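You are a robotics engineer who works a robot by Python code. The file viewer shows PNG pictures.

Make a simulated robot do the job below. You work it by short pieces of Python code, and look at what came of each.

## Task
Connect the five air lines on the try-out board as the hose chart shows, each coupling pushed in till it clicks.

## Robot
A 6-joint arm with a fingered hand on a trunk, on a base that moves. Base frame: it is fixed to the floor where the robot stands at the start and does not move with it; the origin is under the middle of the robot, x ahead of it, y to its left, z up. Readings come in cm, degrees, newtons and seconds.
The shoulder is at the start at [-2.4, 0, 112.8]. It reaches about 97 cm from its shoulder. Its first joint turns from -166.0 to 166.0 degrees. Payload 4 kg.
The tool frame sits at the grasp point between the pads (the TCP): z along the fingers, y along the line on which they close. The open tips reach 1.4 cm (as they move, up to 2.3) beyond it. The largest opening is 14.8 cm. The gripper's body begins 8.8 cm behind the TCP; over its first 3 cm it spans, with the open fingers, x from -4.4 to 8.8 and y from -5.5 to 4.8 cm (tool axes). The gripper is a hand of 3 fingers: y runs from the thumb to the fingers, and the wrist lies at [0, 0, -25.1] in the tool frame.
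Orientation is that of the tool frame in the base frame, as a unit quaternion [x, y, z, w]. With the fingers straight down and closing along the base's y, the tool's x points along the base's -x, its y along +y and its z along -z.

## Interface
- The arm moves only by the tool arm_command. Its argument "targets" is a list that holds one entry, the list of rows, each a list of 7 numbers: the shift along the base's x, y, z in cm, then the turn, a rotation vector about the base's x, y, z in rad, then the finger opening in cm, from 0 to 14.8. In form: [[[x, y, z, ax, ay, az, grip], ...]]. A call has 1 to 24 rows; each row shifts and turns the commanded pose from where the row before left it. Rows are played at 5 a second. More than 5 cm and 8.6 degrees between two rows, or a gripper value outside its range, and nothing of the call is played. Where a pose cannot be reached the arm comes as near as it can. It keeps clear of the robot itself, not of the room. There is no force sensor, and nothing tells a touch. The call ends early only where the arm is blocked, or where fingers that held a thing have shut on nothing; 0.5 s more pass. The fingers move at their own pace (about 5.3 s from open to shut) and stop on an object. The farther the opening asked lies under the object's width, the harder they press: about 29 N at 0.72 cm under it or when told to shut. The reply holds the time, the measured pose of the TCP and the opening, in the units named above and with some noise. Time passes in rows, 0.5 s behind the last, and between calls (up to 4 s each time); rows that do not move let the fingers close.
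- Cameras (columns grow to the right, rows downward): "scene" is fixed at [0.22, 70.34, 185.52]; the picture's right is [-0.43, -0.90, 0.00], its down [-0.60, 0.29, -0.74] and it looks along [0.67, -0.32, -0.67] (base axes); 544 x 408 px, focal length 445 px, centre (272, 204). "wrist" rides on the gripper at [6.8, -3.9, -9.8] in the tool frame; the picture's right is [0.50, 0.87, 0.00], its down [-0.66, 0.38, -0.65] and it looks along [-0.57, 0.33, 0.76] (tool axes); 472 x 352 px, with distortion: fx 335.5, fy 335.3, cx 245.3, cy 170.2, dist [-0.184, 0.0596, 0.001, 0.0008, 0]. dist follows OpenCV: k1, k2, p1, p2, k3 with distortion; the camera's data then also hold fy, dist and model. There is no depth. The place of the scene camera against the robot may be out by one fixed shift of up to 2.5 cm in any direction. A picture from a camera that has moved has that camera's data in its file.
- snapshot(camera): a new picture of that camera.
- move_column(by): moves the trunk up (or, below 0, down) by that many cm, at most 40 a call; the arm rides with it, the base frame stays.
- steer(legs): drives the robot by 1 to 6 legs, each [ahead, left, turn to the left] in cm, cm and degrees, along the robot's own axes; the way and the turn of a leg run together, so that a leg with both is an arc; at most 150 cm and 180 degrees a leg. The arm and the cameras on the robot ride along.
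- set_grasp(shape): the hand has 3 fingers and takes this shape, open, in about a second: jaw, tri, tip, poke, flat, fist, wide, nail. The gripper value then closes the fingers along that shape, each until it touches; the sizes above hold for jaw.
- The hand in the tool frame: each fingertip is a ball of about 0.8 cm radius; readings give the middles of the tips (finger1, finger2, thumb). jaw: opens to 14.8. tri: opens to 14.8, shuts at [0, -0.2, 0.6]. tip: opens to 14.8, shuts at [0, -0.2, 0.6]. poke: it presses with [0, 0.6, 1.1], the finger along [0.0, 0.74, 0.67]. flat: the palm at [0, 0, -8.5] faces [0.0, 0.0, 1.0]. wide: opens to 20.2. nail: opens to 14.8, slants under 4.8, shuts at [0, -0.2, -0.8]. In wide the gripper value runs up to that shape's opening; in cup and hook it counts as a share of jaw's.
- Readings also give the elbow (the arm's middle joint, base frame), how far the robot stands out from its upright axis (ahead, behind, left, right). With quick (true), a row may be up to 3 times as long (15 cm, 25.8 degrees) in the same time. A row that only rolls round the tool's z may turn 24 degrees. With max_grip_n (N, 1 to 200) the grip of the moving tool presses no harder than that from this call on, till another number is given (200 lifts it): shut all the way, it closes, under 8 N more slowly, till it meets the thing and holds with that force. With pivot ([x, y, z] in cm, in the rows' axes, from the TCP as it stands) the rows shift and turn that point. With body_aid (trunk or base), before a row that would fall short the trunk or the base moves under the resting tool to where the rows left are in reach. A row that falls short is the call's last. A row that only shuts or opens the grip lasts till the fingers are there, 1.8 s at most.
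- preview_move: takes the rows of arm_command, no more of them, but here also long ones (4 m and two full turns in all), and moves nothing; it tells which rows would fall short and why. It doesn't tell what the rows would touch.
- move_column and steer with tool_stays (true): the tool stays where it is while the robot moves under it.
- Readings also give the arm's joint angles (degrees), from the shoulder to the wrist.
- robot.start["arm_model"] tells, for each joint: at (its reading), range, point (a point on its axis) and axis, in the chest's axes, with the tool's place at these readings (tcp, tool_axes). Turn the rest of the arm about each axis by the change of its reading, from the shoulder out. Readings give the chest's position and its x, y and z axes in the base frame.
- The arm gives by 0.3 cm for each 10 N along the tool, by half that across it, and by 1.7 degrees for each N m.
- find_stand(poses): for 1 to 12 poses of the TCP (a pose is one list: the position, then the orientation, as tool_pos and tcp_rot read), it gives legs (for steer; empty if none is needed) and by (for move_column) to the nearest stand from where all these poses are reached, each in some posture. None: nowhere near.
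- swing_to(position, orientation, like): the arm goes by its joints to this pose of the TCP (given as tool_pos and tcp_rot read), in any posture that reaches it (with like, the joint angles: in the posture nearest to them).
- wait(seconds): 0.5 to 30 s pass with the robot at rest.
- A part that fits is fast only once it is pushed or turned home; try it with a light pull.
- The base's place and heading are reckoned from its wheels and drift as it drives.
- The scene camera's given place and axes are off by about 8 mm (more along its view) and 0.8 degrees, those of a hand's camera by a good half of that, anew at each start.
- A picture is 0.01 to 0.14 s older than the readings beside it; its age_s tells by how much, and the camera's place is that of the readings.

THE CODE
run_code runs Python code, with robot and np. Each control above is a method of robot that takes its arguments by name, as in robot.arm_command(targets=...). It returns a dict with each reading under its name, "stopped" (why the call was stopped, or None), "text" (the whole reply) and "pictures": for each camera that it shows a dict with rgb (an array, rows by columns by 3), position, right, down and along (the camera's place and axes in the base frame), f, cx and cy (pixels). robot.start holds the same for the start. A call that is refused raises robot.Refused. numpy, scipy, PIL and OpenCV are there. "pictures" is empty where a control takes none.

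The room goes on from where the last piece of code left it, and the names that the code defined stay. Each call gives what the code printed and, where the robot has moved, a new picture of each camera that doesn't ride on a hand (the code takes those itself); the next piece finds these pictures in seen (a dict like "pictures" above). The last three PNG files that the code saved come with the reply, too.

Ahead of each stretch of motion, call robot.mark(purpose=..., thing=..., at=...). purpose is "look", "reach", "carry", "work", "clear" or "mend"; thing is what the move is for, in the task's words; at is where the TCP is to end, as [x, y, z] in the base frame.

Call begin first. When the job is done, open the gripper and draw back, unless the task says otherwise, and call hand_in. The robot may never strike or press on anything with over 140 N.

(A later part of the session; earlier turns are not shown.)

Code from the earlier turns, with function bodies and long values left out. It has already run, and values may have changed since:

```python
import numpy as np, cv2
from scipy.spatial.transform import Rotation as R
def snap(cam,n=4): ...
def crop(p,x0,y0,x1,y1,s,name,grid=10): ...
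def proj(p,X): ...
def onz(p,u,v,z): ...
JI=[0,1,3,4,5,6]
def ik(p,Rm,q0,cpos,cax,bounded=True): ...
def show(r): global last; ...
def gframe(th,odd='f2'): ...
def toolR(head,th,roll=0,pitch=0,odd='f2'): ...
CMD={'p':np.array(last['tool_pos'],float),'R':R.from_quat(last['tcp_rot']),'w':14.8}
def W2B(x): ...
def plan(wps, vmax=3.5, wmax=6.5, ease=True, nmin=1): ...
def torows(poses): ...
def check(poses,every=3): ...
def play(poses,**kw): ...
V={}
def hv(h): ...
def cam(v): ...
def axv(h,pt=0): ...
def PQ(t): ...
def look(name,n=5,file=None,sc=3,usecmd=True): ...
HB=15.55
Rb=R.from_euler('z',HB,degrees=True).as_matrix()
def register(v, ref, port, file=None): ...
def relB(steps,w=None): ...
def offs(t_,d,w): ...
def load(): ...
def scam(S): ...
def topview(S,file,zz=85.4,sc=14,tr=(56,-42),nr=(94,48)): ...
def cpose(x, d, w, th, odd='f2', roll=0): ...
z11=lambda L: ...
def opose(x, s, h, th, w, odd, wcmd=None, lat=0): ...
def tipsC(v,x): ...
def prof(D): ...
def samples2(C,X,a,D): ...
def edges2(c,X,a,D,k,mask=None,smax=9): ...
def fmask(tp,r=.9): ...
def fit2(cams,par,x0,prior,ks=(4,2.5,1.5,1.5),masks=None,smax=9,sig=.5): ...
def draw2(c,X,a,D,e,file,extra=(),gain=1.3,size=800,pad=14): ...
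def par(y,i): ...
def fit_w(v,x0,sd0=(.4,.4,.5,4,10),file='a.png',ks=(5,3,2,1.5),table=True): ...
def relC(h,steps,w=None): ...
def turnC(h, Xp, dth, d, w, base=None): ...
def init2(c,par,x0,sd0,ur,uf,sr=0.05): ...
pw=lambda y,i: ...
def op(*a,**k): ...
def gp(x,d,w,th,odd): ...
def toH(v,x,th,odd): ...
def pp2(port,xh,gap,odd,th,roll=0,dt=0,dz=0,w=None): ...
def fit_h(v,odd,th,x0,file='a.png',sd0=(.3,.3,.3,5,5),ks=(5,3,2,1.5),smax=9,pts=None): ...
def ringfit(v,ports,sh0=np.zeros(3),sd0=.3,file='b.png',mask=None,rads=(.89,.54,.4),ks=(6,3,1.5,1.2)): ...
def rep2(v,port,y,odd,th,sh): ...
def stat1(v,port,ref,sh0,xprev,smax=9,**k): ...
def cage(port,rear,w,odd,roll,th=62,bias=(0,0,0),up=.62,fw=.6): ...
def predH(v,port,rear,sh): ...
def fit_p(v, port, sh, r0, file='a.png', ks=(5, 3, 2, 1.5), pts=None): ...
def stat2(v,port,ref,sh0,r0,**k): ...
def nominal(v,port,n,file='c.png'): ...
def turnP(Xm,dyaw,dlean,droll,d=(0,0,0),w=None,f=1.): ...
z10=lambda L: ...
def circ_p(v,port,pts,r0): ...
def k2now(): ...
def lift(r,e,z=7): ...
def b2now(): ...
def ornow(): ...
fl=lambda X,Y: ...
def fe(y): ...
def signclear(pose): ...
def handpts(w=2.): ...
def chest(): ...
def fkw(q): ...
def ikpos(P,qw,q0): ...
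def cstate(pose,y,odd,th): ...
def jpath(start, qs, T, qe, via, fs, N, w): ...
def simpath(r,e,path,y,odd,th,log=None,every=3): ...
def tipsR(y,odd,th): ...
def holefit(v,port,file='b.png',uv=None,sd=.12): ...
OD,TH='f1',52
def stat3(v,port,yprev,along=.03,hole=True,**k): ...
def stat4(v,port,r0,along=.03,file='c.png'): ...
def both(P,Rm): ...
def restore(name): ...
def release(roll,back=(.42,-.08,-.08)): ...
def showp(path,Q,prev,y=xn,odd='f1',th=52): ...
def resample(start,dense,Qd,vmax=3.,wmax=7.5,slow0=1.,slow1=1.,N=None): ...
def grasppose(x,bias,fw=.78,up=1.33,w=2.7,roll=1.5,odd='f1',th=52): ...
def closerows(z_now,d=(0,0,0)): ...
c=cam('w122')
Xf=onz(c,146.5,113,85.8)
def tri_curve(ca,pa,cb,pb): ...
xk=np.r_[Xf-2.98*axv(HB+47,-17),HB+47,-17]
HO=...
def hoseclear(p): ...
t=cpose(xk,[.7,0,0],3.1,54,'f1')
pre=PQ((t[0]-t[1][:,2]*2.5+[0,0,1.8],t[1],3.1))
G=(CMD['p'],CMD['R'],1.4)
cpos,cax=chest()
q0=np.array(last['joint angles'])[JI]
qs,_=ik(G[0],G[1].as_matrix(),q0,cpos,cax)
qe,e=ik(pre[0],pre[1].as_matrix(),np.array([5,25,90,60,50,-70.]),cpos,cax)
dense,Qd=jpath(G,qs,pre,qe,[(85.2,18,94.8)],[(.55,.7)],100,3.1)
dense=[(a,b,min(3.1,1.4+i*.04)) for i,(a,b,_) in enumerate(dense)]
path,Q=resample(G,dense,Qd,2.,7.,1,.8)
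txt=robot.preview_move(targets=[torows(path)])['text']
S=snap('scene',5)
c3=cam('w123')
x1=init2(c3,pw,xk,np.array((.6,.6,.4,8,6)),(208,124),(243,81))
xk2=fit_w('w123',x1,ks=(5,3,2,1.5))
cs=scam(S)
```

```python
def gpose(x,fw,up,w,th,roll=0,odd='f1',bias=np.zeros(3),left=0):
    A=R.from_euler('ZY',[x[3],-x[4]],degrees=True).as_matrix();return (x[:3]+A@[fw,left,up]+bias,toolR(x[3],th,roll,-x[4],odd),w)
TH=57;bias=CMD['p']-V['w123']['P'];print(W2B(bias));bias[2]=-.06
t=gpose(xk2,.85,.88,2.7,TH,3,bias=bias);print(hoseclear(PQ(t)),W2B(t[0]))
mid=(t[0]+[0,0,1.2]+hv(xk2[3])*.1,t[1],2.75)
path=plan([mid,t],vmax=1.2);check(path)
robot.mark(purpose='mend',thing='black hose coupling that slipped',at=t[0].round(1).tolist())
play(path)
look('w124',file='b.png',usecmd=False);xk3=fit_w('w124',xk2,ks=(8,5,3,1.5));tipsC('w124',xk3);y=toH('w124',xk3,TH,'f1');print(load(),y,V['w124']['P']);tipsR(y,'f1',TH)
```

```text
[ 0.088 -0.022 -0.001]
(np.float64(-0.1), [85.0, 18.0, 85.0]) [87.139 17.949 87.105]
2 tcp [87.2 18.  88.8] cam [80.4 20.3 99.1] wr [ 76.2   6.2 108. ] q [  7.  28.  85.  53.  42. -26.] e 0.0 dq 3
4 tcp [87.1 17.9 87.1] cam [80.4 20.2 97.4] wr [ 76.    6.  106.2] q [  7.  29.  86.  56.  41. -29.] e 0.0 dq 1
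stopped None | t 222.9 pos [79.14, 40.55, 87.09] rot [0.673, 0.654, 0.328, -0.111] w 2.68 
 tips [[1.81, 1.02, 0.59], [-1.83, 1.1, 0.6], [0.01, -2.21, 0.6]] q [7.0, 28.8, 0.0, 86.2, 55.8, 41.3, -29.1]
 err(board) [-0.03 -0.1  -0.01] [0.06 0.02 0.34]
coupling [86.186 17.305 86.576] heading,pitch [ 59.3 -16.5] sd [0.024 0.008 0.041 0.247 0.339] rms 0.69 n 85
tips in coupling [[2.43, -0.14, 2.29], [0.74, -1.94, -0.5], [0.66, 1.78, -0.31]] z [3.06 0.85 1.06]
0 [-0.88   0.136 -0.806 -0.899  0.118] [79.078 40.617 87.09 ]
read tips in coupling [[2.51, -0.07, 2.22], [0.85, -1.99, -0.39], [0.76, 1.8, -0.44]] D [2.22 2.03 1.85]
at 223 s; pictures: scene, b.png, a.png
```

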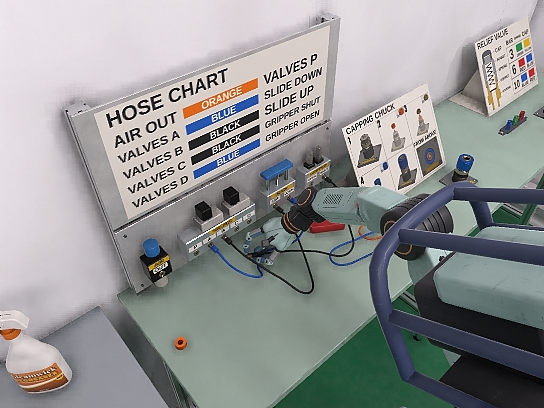

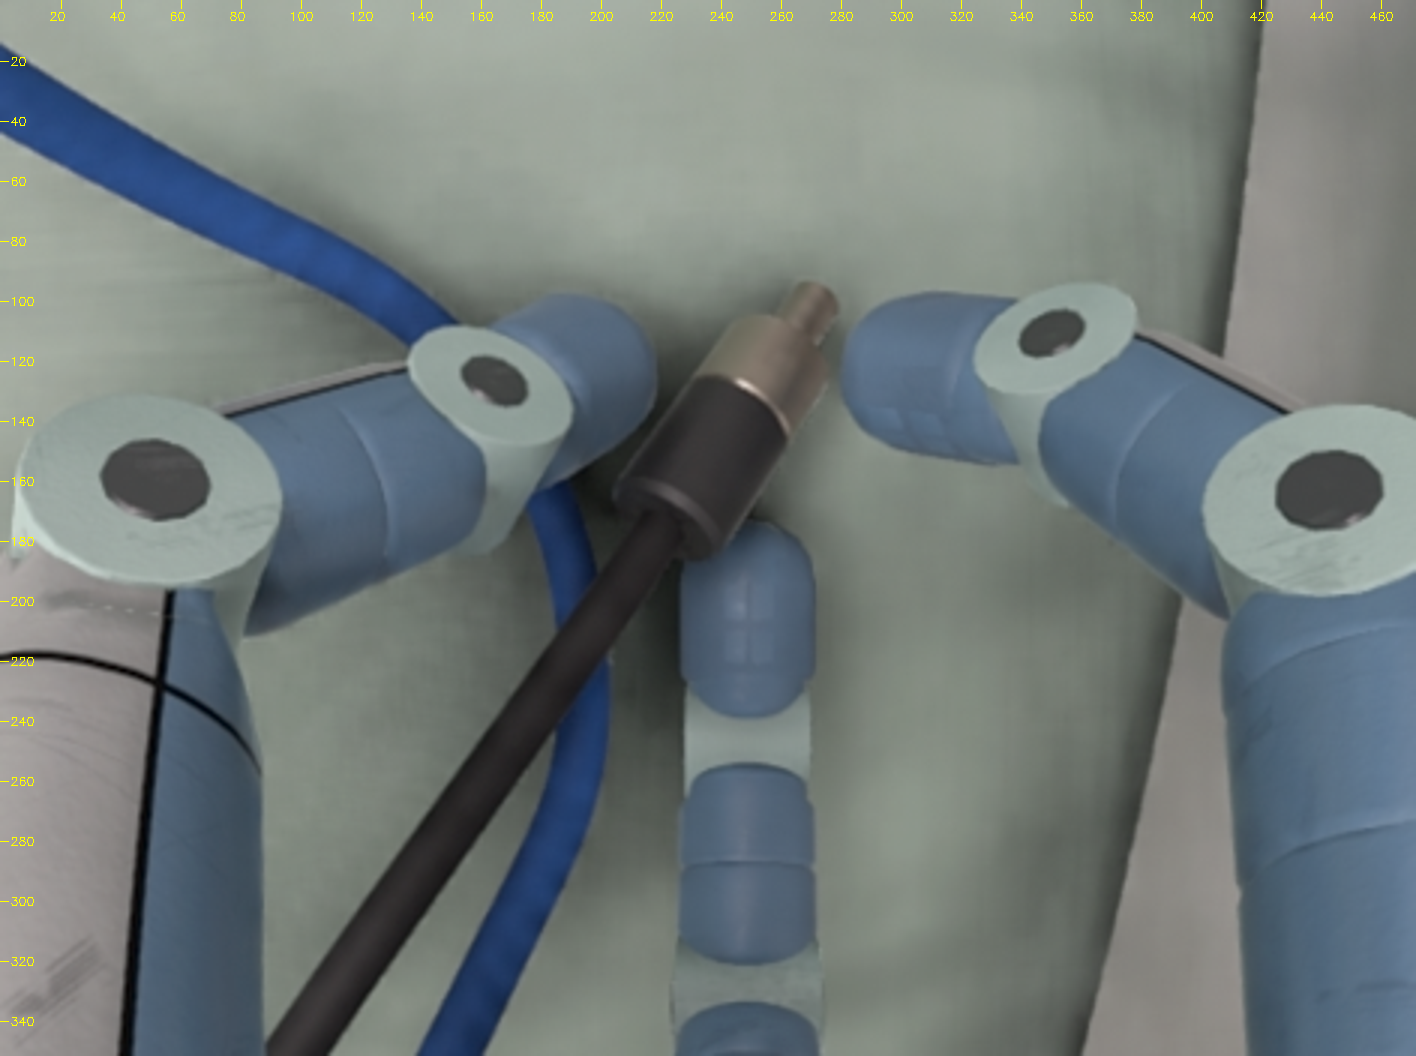

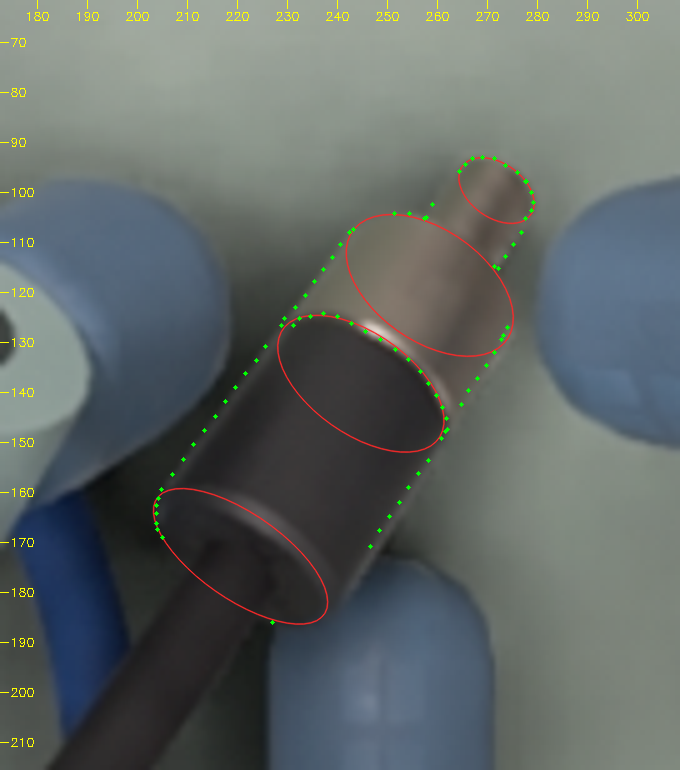

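```python
p=CMD['p']+.06*hv(xk3[3]+90)-.15*hv(xk3[3])
play([(p+[0,0,dz],CMD['R'],w) for w,dz in ((2.36,-.06),(2.36,-.12),(1.3,-.19),(1.3,-.24),(1.3,-.27),(1.3,-.29))],max_grip_n=11)
look('w125',usecmd=False);xk4=fit_w('w125',xk3,ks=(8,5,3,1.5));xh=toH('w125',xk4,TH,'f1');print(load(),xh);tipsR(xh,'f1',TH)
G=(CMD['p'],CMD['R'],1.3);cpos,cax=chest();q0=np.array(last['joint angles'])[JI];qs,_=ik(G[0],G[1].as_matrix(),q0,cpos,cax)
T=PQ(pp2('C',xh,1.6,'f1',TH,30,w=1.3));qe,_=ik(T[0],T[1].as_matrix(),np.array([1,18,102,112,20,-29.]),cpos,cax);print(W2B(T[0]),qe)
g=W2B(G[0]);dense,Qd=jpath(G,qs,T,qe,[g+[-.5,0,3],(86,18.8,93.8)],[(.25,.1),(.65,.62)],100,1.3)
path,Q=resample(G,dense,Qd,1.6,6,.6,.8);print(len(path));showp(path,Q,G,xh,th=TH);print([hoseclear(p) for p in path])
```

```text
stopped None | t 224.7 pos [78.91, 40.42, 86.99] rot [0.673, 0.652, 0.331, -0.112] w 2.22 
 tips [[0.96, 0.5, 0.18], [-1.05, 0.72, 0.25], [-0.01, -1.63, 0.43]] q [7.1, 28.8, 0.0, 86.8, 56.5, 41.1, -29.9]
 err(board) [-0.13 -0.1   0.18] [ 0.38 -0.21  0.18]
coupling [86.189 17.354 86.728] heading,pitch [ 59.4 -18.8] sd [0.034 0.01  0.059 0.32  0.459] rms 0.64 n 49
1 [-0.775  0.135 -0.48  -0.919 -2.467]
read tips in coupling [[1.46, -0.06, 1.35], [0.71, -1.27, -0.09], [0.68, 1.28, -0.42]] D [1.35 1.28 1.35]
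[87.087 19.463 94.59 ] [ -0.272  16.269 111.145 144.674  26.924 -61.63 ]
12
[86.1 17.4 87.3] [ 43. -19.   3.] [  7.  28.  87.  57.  41. -30.] sign 19.9 zmin 85.9 step 0.7 0.7
[85.9 17.4 88.3] [ 42. -17.   3.] [  7.  27.  89.  60.  40. -31.] sign 20.3 zmin 86.9 step 1.1 2.3
[85.7 17.5 89.7] [ 39. -14.   5.] [  8.  25.  92.  66.  39. -33.] sign 20.8 zmin 88.3 step 1.5 4.8
[85.5 17.7 90.7] [ 35. -11.   7.] [  8.  23.  95.  74.  38. -36.] sign 21.4 zmin 89.3 step 1.0 5.6
[85.4 17.9 91.5] [32. -8. 10.] [  8.  22.  98.  81.  37. -39.] sign 22.1 zmin 90.0 step 0.8 5.6
[85.3 18.2 92.1] [28. -5. 12.] [  8.  20. 101.  90.  36. -42.] sign 22.9 zmin 90.6 step 0.7 5.6
[85.2 18.4 92.7] [23. -3. 15.] [  7.  19. 104.  98.  34. -45.] sign 23.9 zmin 91.2 step 0.6 5.6
[85.2 18.7 93.2] [19. -2. 18.] [  6.  18. 106. 107.  33. -48.] sign 24.9 zmin 91.6 step 0.5 5.6
[85.2 19.  93.5] [14. -1. 21.] [  5.  17. 109. 116.  31. -51.] sign 26.0 zmin 91.6 step 0.4 5.6
[85.4 19.3 93.8] [10. -0. 24.] [  3.  16. 110. 125.  30. -55.] sign 27.0 zmin 91.6 step 0.4 5.6
[85.8 19.5 94.1] [ 5.  0. 27.] [  2.  16. 111. 135.  28. -58.] sign 28.0 zmin 91.6 step 0.5 5.6
[86.3 19.8 94.2] [ 0. -0. 30.] [ -0.  16. 111. 145.  27. -62.] sign 29.0 zmin 91.5 step 0.6 5.6
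[(np.float64(-0.0), [81.0, 10.0, 91.0]), (np.float64(0.1), [81.0, 11.0, 91.0]), (np.float64(1.1), [81.0, 10.0, 91.0]), (np.float64(1.5), [83.0, 13.0, 90.0]), (np.float64(1.4), [82.0, 13.0, 90.0]), (np.float64(1.2), [82.0, 13.0, 90.0]), (np.float64(1.2), [82.0, 13.0, 90.0]), (np.float64(1.3), [82.0, 12.0, 90.0]), (np.float64(1.5), [82.0, 12.0, 90.0]), (np.float64(1.8), [82.0, 12.0, 90.0]), (np.float64(2.1), [84.0, 24.0, 93.0]), (np.float64(1.9), [85.0, 24.0, 93.0])]
at 225 s; pictures: scene, a.png
```

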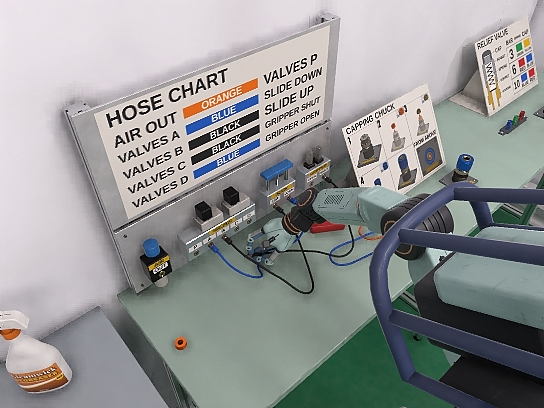

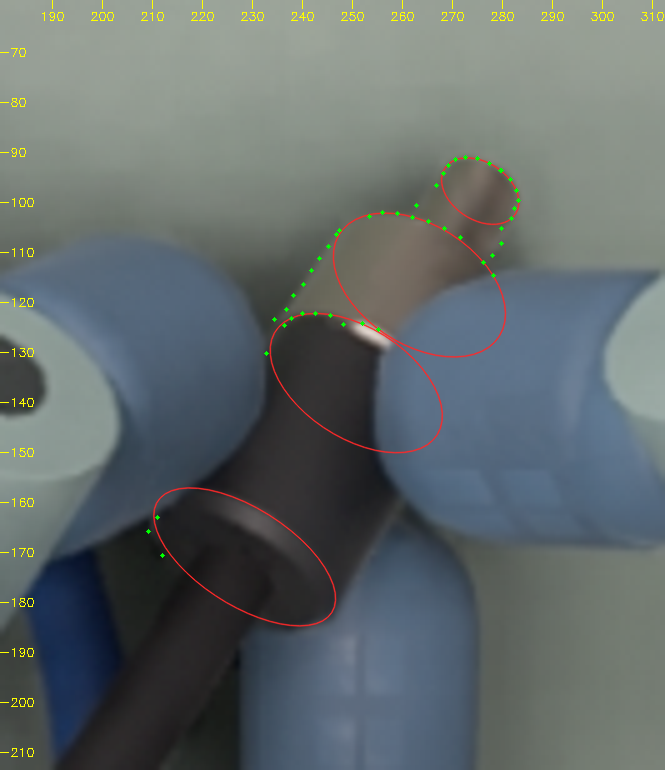

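```python
RL=6
T=PQ(pp2('C',xh,1.5,'f1',TH,RL,w=1.3));qe,_=ik(T[0],T[1].as_matrix(),np.array([-9,18,107,25,-21,39.]),cpos,cax);print(W2B(T[0]),qe)
for dy,dp in ((5,0),(0,-4),(0,4),(5,-4)):
    t=PQ(pp2('C',xh+[0,0,0,dy,dp],-1.2,'f1',TH,RL,w=1.3));print(dy,dp,ik(t[0],t[1].as_matrix(),qe,cpos,cax)[0].round(0),hoseclear(t))
dense,Qd=jpath(G,qs,T,qe,[g+[-.5,0,3],(86,18.8,94.3)],[(.25,.1),(.65,.62)],100,1.3)
path,Q=resample(G,dense,Qd,1.6,6,.6,.8);print(len(path));showp(path,Q,G,xh,th=TH);print([hoseclear(p) for p in path])
txt=robot.preview_move(targets=[torows(path)])['text'];print(txt);assert 'every row' in txt and min(hoseclear(p)[0] for p in path[2:])>.2
robot.mark(purpose='carry',thing='black hose coupling to VALVES C',at=T[0].round(1).tolist())
play(path,max_grip_n=12)
look('w126',file='b.png',usecmd=False);print(load())
y=fit_h('w126','f1',TH,xh,ks=(8,5,3,1.5));tipsR(y,'f1',TH)
```

```text
[87.187 19.65  94.704] [ -7.043  14.904 109.601  10.161 -16.225  57.128]
5 0 [ -9.  18. 103.  35. -15.  36.] (np.float64(0.4), [86.0, 24.0, 94.0])
0 -4 [ -7.  19. 106.   9. -21.  58.] (np.float64(0.3), [86.0, 24.0, 93.0])
0 4 [ -6.  18. 101.  14.  -7.  53.] (np.float64(0.7), [86.0, 24.0, 94.0])
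5 -4 [ -9.  19. 106.  27. -21.  45.] (np.float64(0.2), [86.0, 24.0, 94.0])
11
[86.1 17.4 87.3] [ 43. -19.   2.] [  7.  28.  87.  56.  40. -29.] sign 20.2 zmin 85.9 step 0.7 0.7
[85.9 17.4 88.4] [ 41. -20.   1.] [  6.  26.  88.  54.  38. -25.] sign 21.6 zmin 87.0 step 1.1 2.3
[85.7 17.5 89.9] [ 36. -20.  -0.] [  5.  23.  91.  51.  34. -19.] sign 23.8 zmin 88.6 step 1.5 4.5
[85.5 17.7 91.2] [ 30. -20.  -2.] [  3.  20.  93.  46.  28. -10.] sign 25.9 zmin 89.8 step 1.3 5.8
[85.3 18.  92.3] [ 24. -20.  -3.] [ 0. 18. 96. 41. 22. -1.] sign 27.8 zmin 90.8 step 1.1 5.8
[85.2 18.2 93.1] [ 18. -18.  -4.] [-2. 16. 98. 36. 16.  8.] sign 29.5 zmin 91.7 step 0.9 5.8
[85.2 18.5 93.7] [ 13. -15.  -4.] [ -3.  14. 101.  31.   9.  18.] sign 30.8 zmin 92.4 step 0.7 5.8
[85.2 18.9 94. ] [  8. -11.  -3.] [ -5.  14. 104.  26.   3.  28.] sign 31.2 zmin 92.7 step 0.4 5.8
[85.4 19.2 94.1] [ 5. -8. -1.] [ -6.  13. 106.  20.  -4.  38.] sign 31.7 zmin 92.9 step 0.4 5.8
[85.9 19.5 94.2] [ 2. -4.  2.] [ -7.  14. 108.  15. -10.  48.] sign 32.1 zmin 93.0 step 0.5 5.8
[86.4 19.8 94.2] [-0. -0.  6.] [ -7.  15. 110.  10. -16.  57.] sign 32.6 zmin 92.9 step 0.6 5.8
[(np.float64(0.1), [81.0, 10.0, 91.0]), (np.float64(0.7), [81.0, 11.0, 91.0]), (np.float64(1.8), [84.0, 14.0, 89.0]), (np.float64(2.4), [81.0, 22.0, 91.0]), (np.float64(2.3), [82.0, 23.0, 92.0]), (np.float64(2.2), [82.0, 23.0, 92.0]), (np.float64(2.1), [83.0, 23.0, 92.0]), (np.float64(1.9), [83.0, 23.0, 92.0]), (np.float64(1.6), [84.0, 24.0, 93.0]), (np.float64(1.3), [84.0, 24.0, 93.0]), (np.float64(0.9), [84.0, 24.0, 93.0])]
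every row is in reach
fingertips at the last pose, as now bent (base frame): [[79.4, 42.4, 95.6], [78.9, 41.2, 94.0], [78.2, 43.6, 94.0]]
stopped None | t 227.4 pos [78.61, 42.36, 94.69] rot [0.806, 0.319, 0.498, 0.014] w 1.93 
 tips [[0.92, 0.52, 0.29], [-1.06, 0.76, 0.38], [-0.01, -1.53, 0.36]] q [-7.1, 14.6, 0.0, 109.9, 10.2, -16.3, 57.0]
 err(board) [-0.1   0.09 -0.01] [-0.09 -0.04  0.07]
0
in hand [-0.699 -0.022 -0.487  4.42  -6.023] sd [0.051 0.048 0.088 0.391 0.67 ] rms 0.75 n 50 
 tips [[1.26, -0.1, 1.4], [0.5, -1.33, -0.13], [0.62, 1.2, -0.28]] nose [ 3.505  0.303 -0.932]
read tips in coupling [[1.38, -0.09, 1.37], [0.65, -1.22, -0.1], [0.71, 1.29, -0.28]] D [1.37 1.22 1.32]
at 229 s; pictures: scene, b.png, a.png
```

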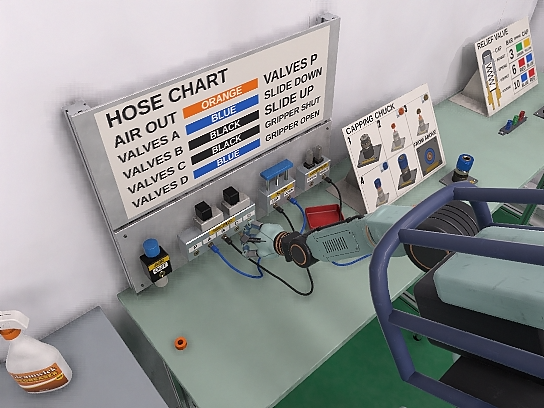

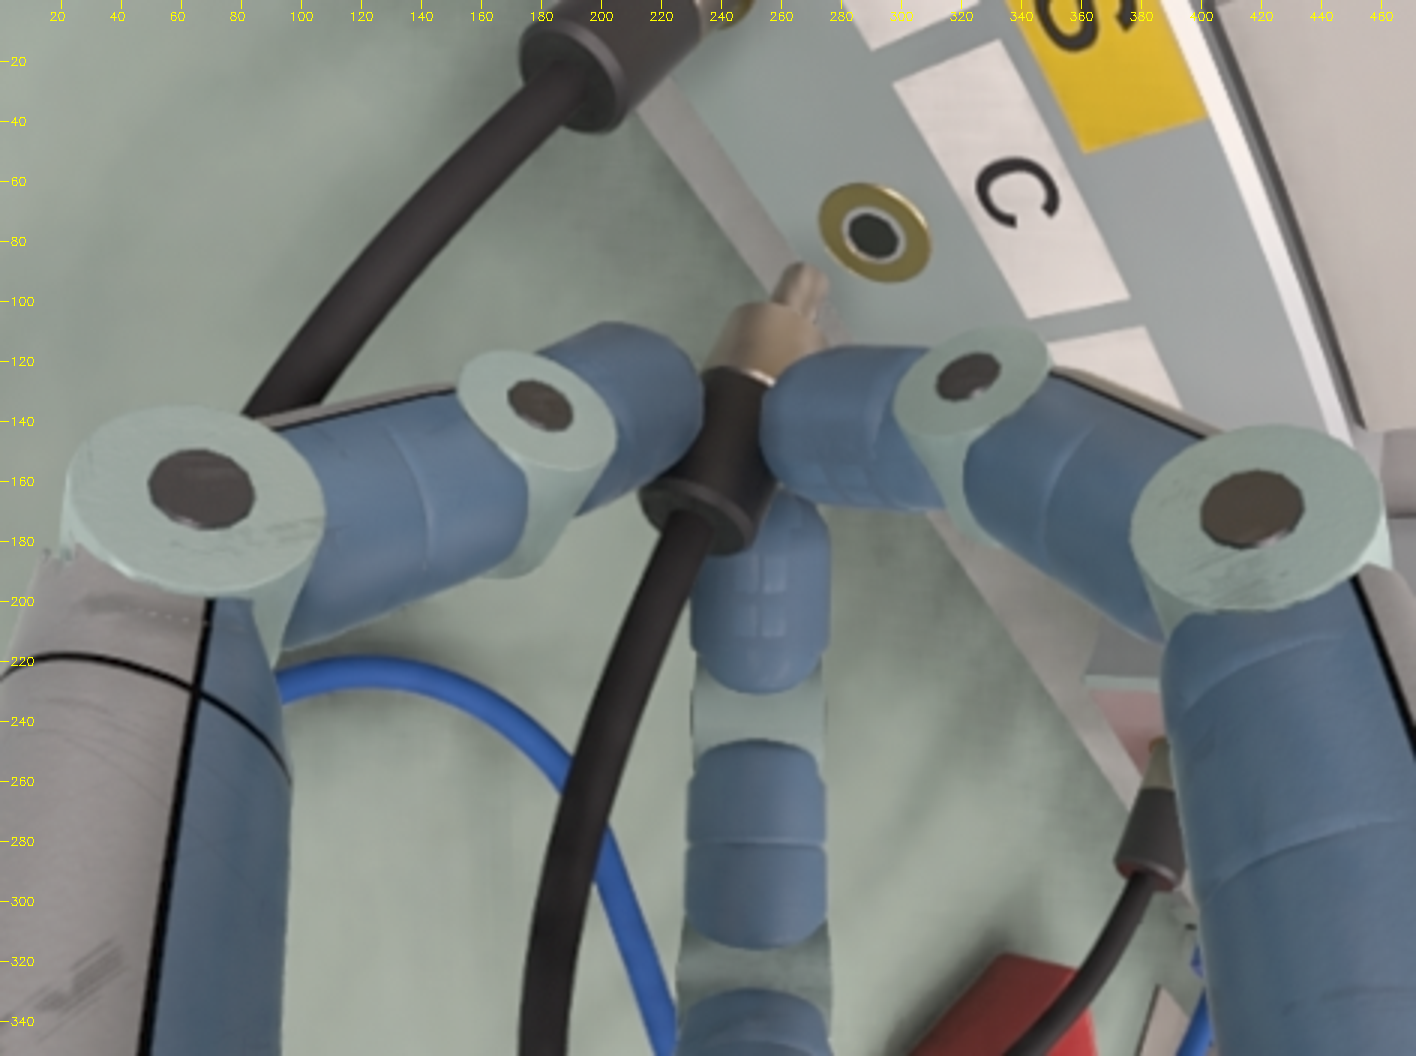

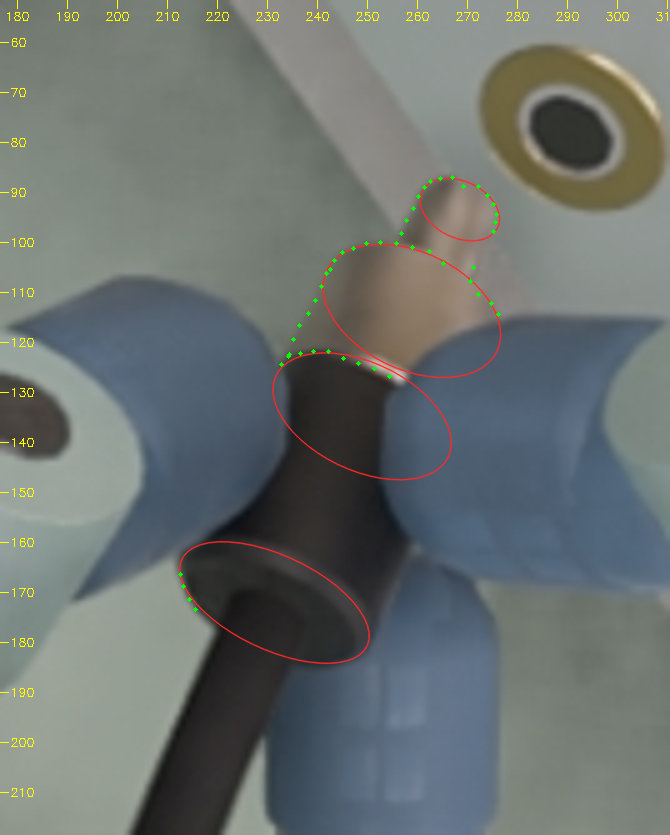

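```python
sh,rv=holefit('w126','C','c.png');s2=ringfit('w126',['C'],sh,sd0=1,ks=(1.5,1.2,1.2),file='c.png');print('along',s2@rv-.54)
sr=register('w126','w13','C');print(sr@rv)
sh=sh+.03*rv;V['w126']['sh']=sh;rep2('w126','C',y,'f1',TH,sh)
b=W2B(V['w126']['P']-CMD['p'])-sh;print('bias',b);RL=12
t=pp2('C',y,.45,'f1',TH,RL,w=1.3);t=offs(t,-b,1.3);print(hoseclear(PQ(t)),hoseclear(PQ(offs(t,[1.8,0,0],1.3))))
path=plan([t],vmax=.9,wmax=4,nmin=3);check(path)
play(path)
SH0=sh.copy();y,e=stat3('w127','C',y)
```

```text
hole px [290.3  78.6] shift [-0.129 -0.099 -0.1  ] ray [ 0.737 -0.355 -0.575]
ring shift [ 0.279 -0.292 -0.404] sd [0.037 0.019 0.03 ] n 140
along 0.0010806690799878282
face shift [-0.035 -0.11  -0.113] corr 0.72 n 7094
0.07804934650724539
nose [-1.457  0.422 -0.155] rear [-5.67  -0.004  0.067] yaw,pitch [ 5.8 -3. ]
bias [-0.009  0.154  0.087]
(np.float64(0.7), [86.0, 24.0, 93.0]) (np.float64(0.5), [87.0, 24.0, 94.0])
2 tcp [88.  19.5 94.7] cam [ 81.5  25.  104. ] wr [ 65.8  18.6 106.3] q [ -8.  16. 109.  15. -20.  59.] e 0.0 dq 2
3 tcp [88.1 19.5 94.7] cam [ 81.7  24.9 104. ] wr [ 65.8  18.7 106.1] q [ -8.  17. 109.  16. -21.  60.] e 0.0 dq 1
stopped None | t 234.1 pos [79.54, 42.37, 94.5] rot [0.817, 0.247, 0.52, -0.007] w 1.9 
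 tips [[0.92, 0.52, 0.29], [-1.06, 0.76, 0.38], [0.02, -1.58, 0.53]] q [-8.0, 16.3, 0.0, 109.6, 16.8, -21.1, 59.4]
 err(board) [-0.15 -0.03 -0.16] [-0.05  0.07  0.06]
in hand [-0.673  0.029 -0.519  2.193 -5.882] sd [0.048 0.045 0.077 0.352 0.555] rms 0.67 n 51 
 tips [[1.31, -0.1, 1.36], [0.58, -1.37, -0.01], [0.69, 1.28, -0.28]] nose [ 3.542  0.191 -0.954]
ring shift [-0.105 -0.051 -0.154] sd [0.03  0.015 0.027] n 39
sh [-0.112 -0.048 -0.148]
nose [-0.41  -0.189 -0.085] rear [-4.647 -0.028 -0.055] yaw,pitch [-2.2 -0.4]
tcp-port [-4.036 -0.227  0.501] actual-cmd [0.002 0.073 0.049] load 0
at 234 s; pictures: scene, c.png, a.png, b.png
```

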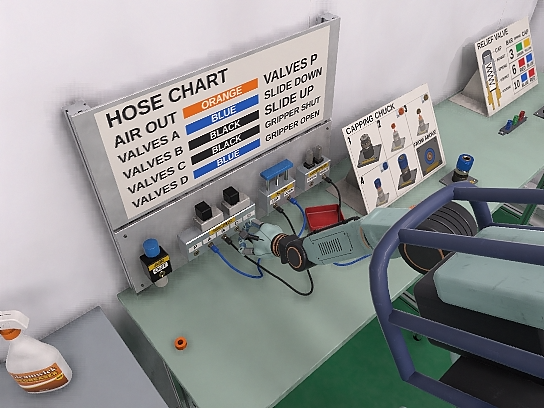

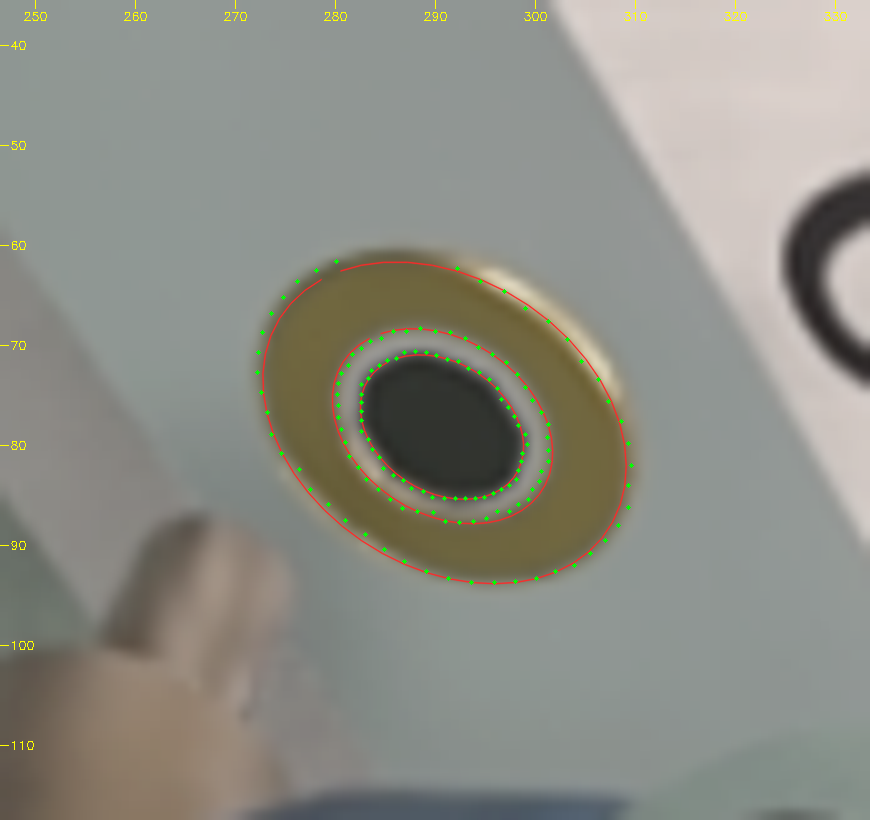

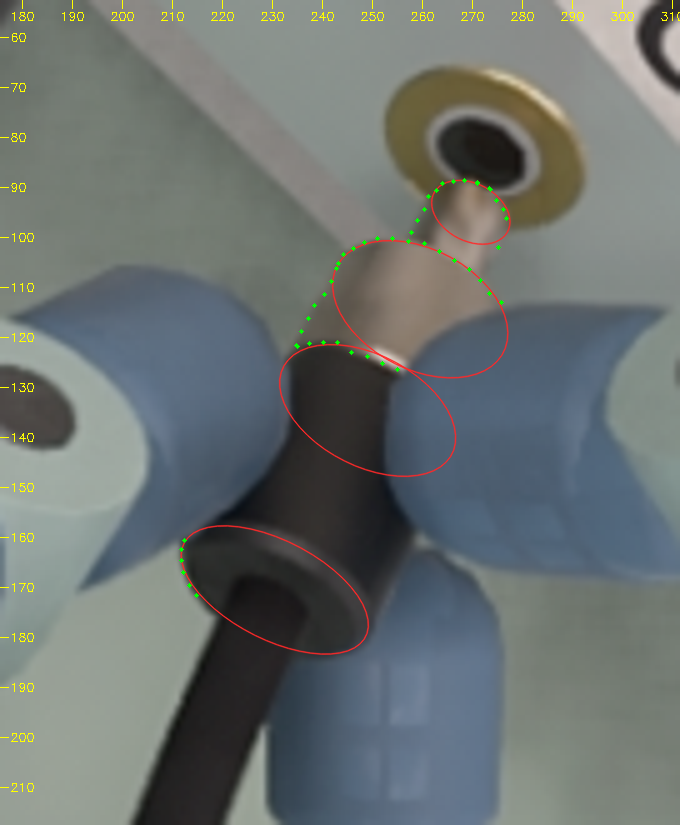

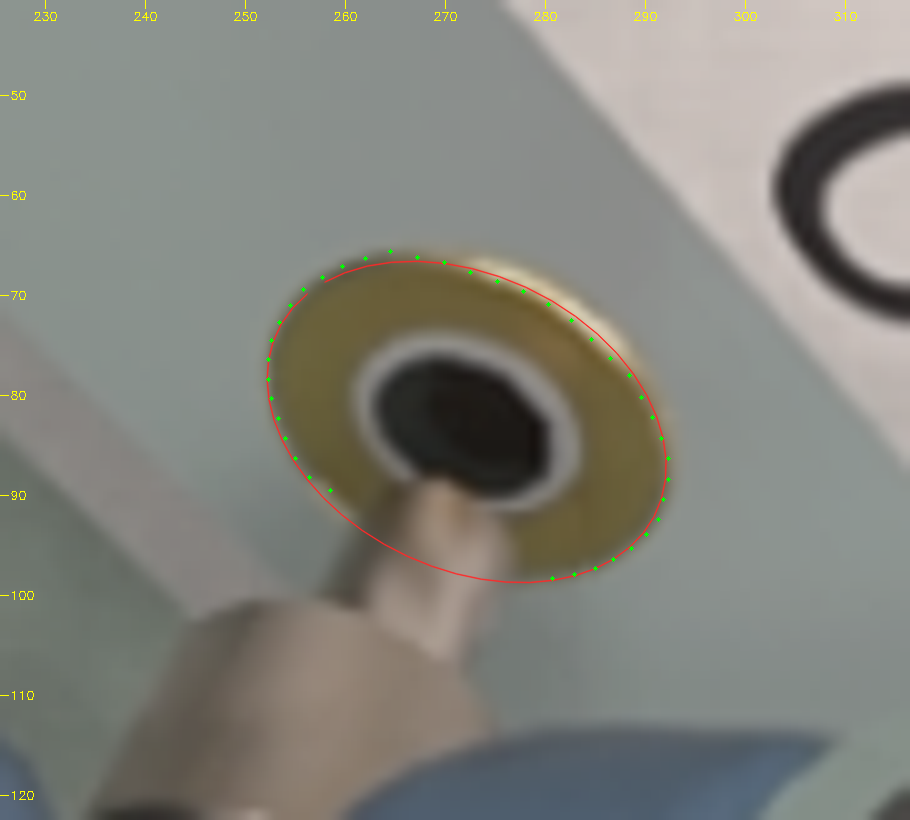

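```python
Xn=CMD['p']+CMD['R'].apply(gframe(TH,OD)@(y[:3]+4.24*axv(y[3],y[4])))
a=turnP(Xn,1.5,.3,0,(.15,.18,.07))
robot.mark(purpose='work',thing='black hose coupling into VALVES C',at=(a[0]+Rb@[1.6,0,0]).round(1).tolist())
play([a,(a[0]+Rb@[.23,0,0],a[1],a[2]),(a[0]+Rb@[.48,0,0],a[1],a[2])])
y,e=stat3('w128','C',y,smax=3.9)
```

```text
stopped None | t 235.4 pos [80.17, 42.6, 94.82] rot [0.813, 0.258, 0.522, -0.015] w 1.93 
 tips [[0.92, 0.52, 0.29], [-1.06, 0.76, 0.38], [0.01, -1.49, 0.51]] q [-7.1, 16.8, 0.0, 108.6, 10.2, -20.4, 64.6]
 err(board) [-0.11 -0.06  0.11] [0.04 0.13 0.18]
in hand [-0.642 -0.126 -0.67   4.926 -2.851] sd [0.051 0.05  0.089 0.712 1.026] rms 0.61 n 33 
 tips [[1.25, -0.04, 1.49], [0.48, -1.2, 0.05], [0.62, 1.29, -0.08]] nose [ 3.577  0.238 -0.881]
ring shift [-0.086 -0.086 -0.064] sd [0.03  0.015 0.029] n 33
sh [-0.074 -0.092 -0.076]
nose [0.223 0.031 0.161] rear [-4.009 -0.081 -0.088] yaw,pitch [1.5 3.4]
tcp-port [-3.433 -0.143  0.649] actual-cmd [-0.024  0.072  0.146] load 1
at 236 s; pictures: scene, a.png, b.png
```

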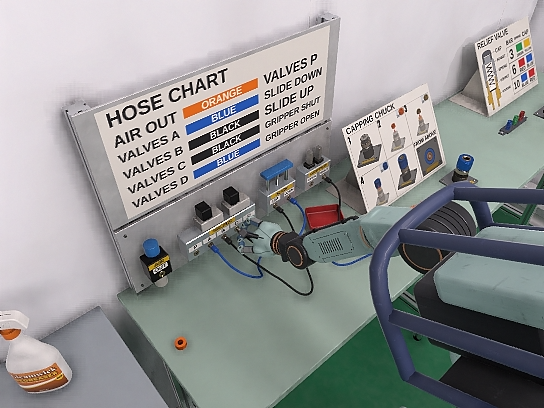

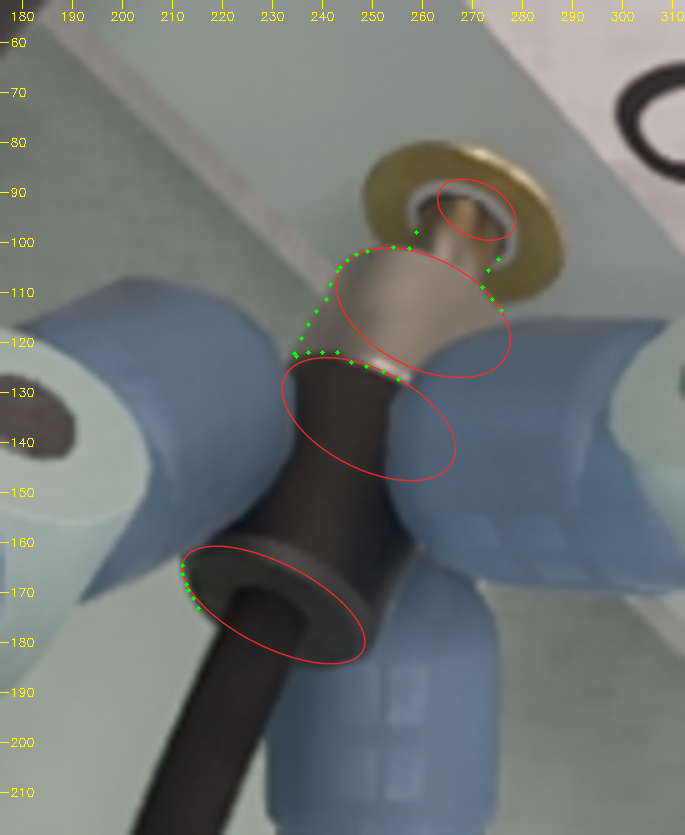

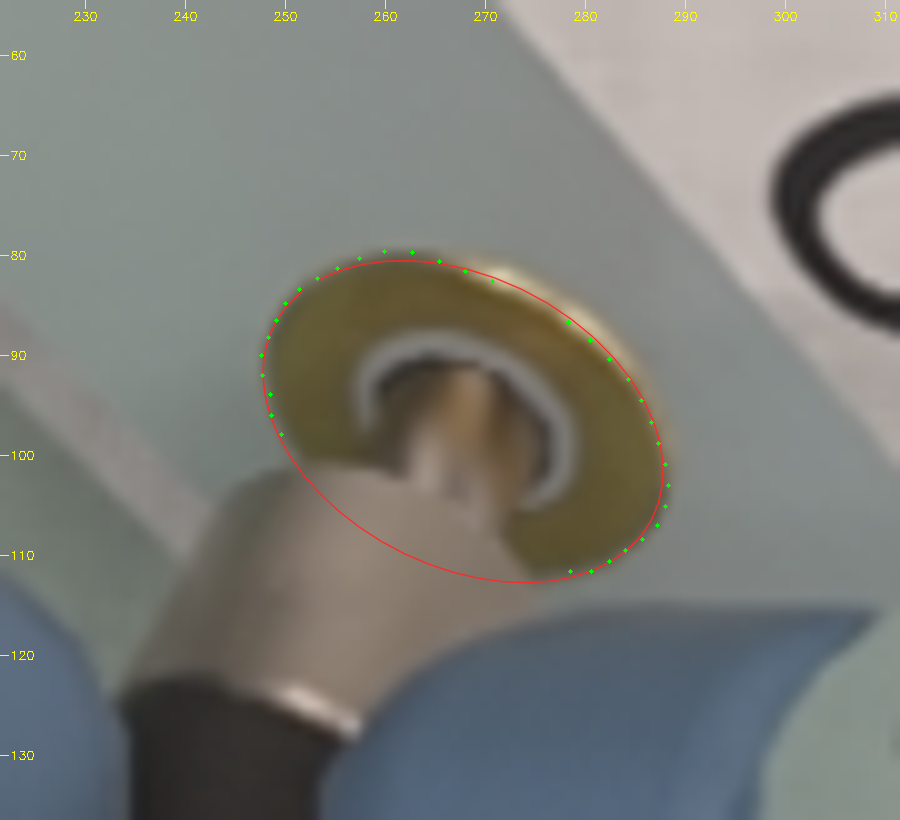

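```python
play(relB([[.25,0,-.05],[.3,0,-.05],[.3,0,-.07],[.3,0,-.08]],1.1),max_grip_n=16)
REF='w126';SHR=V['w126']['sh']
yp=stat4('w129','C',[-3.3,0,0]);nominal('w129','C',-3.3,'c.png')
```

```text
stopped None | t 236.7 pos [80.88, 42.81, 94.69] rot [0.811, 0.258, 0.524, -0.016] w 2.06 
 tips [[0.87, 0.49, 0.21], [-0.97, 0.79, 0.3], [-0.04, -1.51, 0.39]] q [-7.0, 18.0, 0.0, 106.9, 9.9, -20.1, 64.8]
 err(board) [-0.52 -0.05  0.23] [ 0.11 -0.18  0.3 ]
face shift [ 0.008  0.001 -0.028] corr 0.97 n 12223
rear [-3.281 -0.087 -0.311] depth 0.96 mouth [-0.019  0.019] sd [0.046 0.036 0.085] n 26 
 tips [[1.32, -0.36, 1.63], [0.44, -1.08, 0.1], [0.63, 1.26, 0.29]]
sh [-0.111 -0.102 -0.132] tcp-port [-2.697 -0.168  0.591] actual-cmd [-0.439  0.048  0.339] load 15
at 237 s; pictures: scene, a.png, c.png
```

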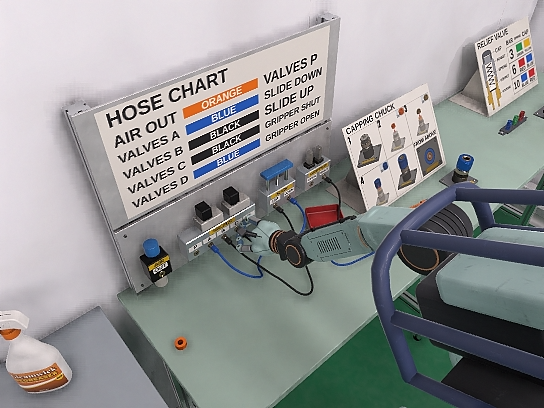

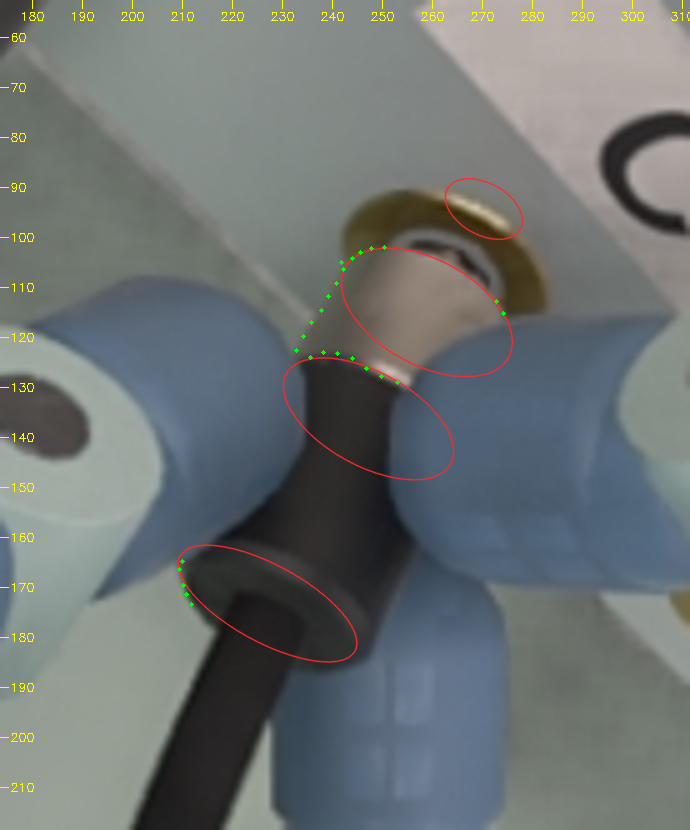

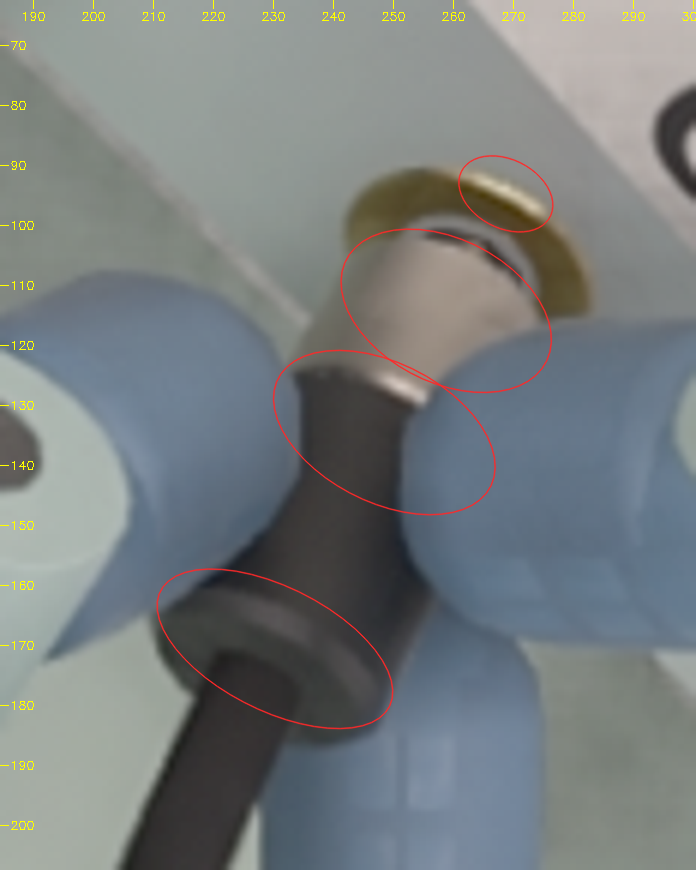

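```python
play(relB([[.2,0,-.03],[.28,0,-.05],[.27,0,-.05]],1.1),max_grip_n=20)
yp=stat4('w130','C',[-3.0,0,0]);nominal('w130','C',-2.98,'c.png')
```

```text
stopped None | t 237.7 pos [81.4, 42.84, 94.74] rot [0.812, 0.258, 0.524, -0.014] w 2.09 
 tips [[0.87, 0.49, 0.21], [-0.97, 0.79, 0.3], [-0.04, -1.51, 0.39]] q [-6.9, 18.7, 0.0, 105.7, 9.8, -19.6, 64.9]
 err(board) [-0.76 -0.16  0.41] [-0.07 -0.13  0.15]
face shift [0.077 0.04  0.022] corr 0.97 n 10533
rear [-2.776 -0.164 -0.318] depth 1.46 mouth [ 0.094 -0.025] sd [0.046 0.033 0.08 ] n 22 
 tips [[1.32, -0.37, 1.68], [0.47, -1.07, 0.05], [0.74, 1.29, 0.33]]
sh [-0.043 -0.063 -0.081] tcp-port [-2.164 -0.176  0.608] actual-cmd [-0.655  0.04   0.485] load 21
at 238 s; pictures: scene, a.png, c.png
```

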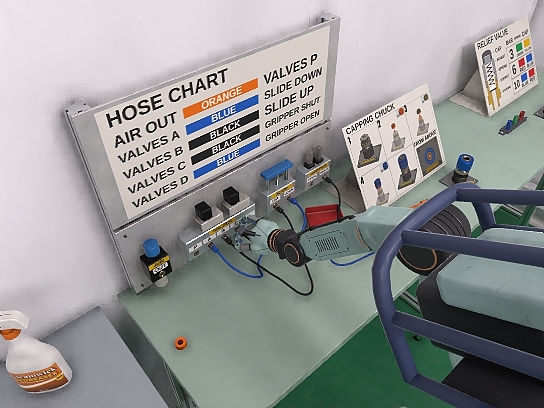

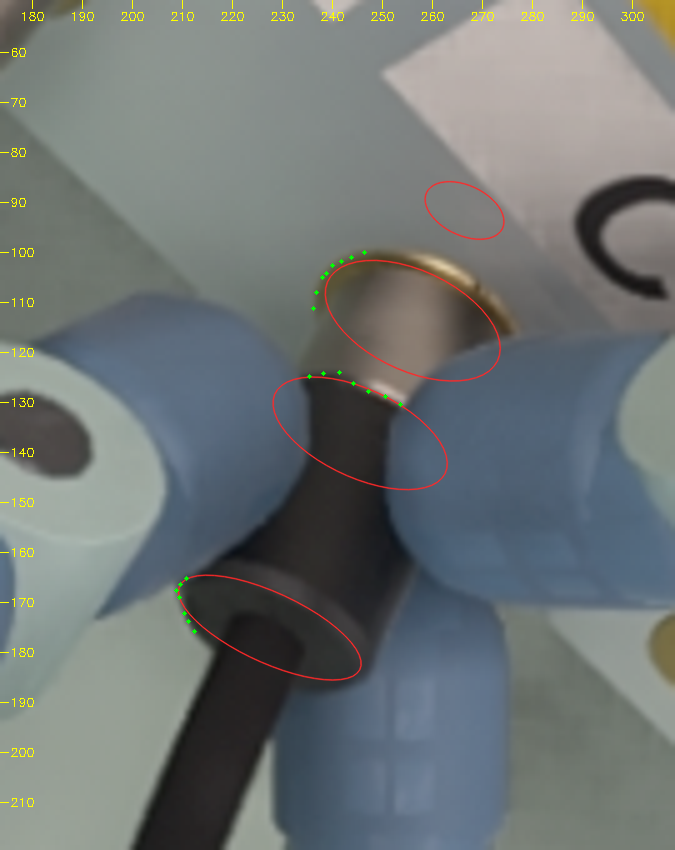

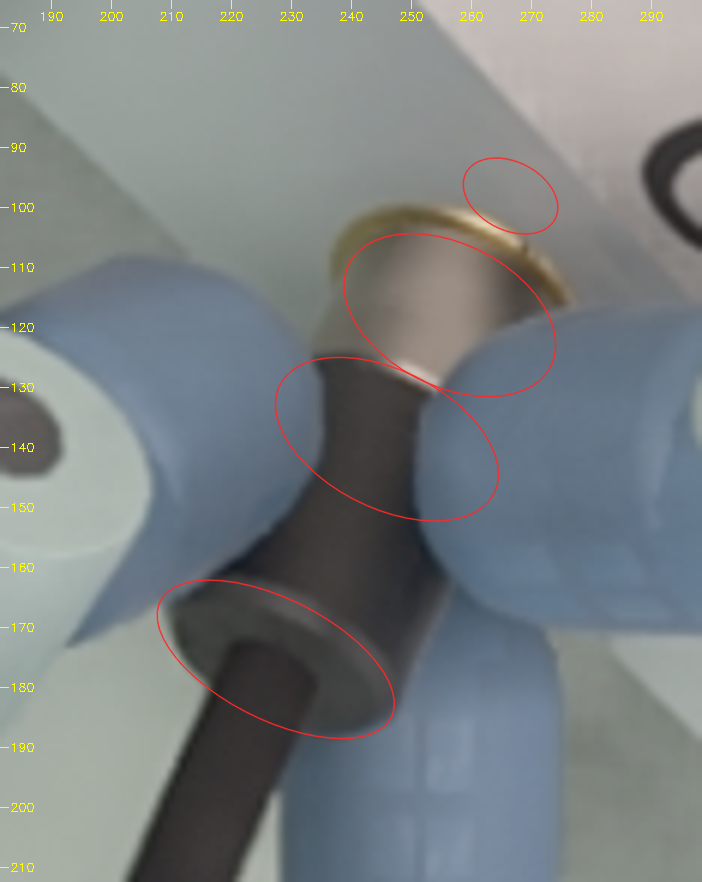

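```python
play(relB([[-.45,.02,.17],[-.45,.02,.15],[-.38,.01,.08]]))
yp=stat4('w131','C',[-3.0,0,0]);nominal('w131','C',-2.98,'c.png')
S=snap('scene',5);topview(S,'b.png')
```

```text
stopped None | t 238.8 pos [81.21, 42.81, 94.77] rot [0.812, 0.258, 0.523, -0.014] w 2.0 
 tips [[0.92, 0.51, 0.25], [-0.87, 0.84, 0.29], [0.0, -1.38, 0.39]] q [-7.0, 18.0, 0.0, 106.7, 10.1, -20.0, 64.6]
 err(board) [ 0.33 -0.19  0.04] [-0.07 -0.03  0.15]
face shift [ 0.01  -0.012  0.034] corr 0.97 n 10983
rear [-2.828 -0.21  -0.177] depth 1.41 mouth [0.016 0.001] sd [0.052 0.041 0.093] n 15 
 tips [[1.13, -0.3, 1.53], [0.37, -1.01, 0.07], [0.59, 1.35, 0.26]]
sh [-0.099 -0.121 -0.081] tcp-port [-2.376 -0.159  0.645] actual-cmd [0.412 0.007 0.122] load -7
at 239 s; pictures: scene, a.png, c.png, b.png
```

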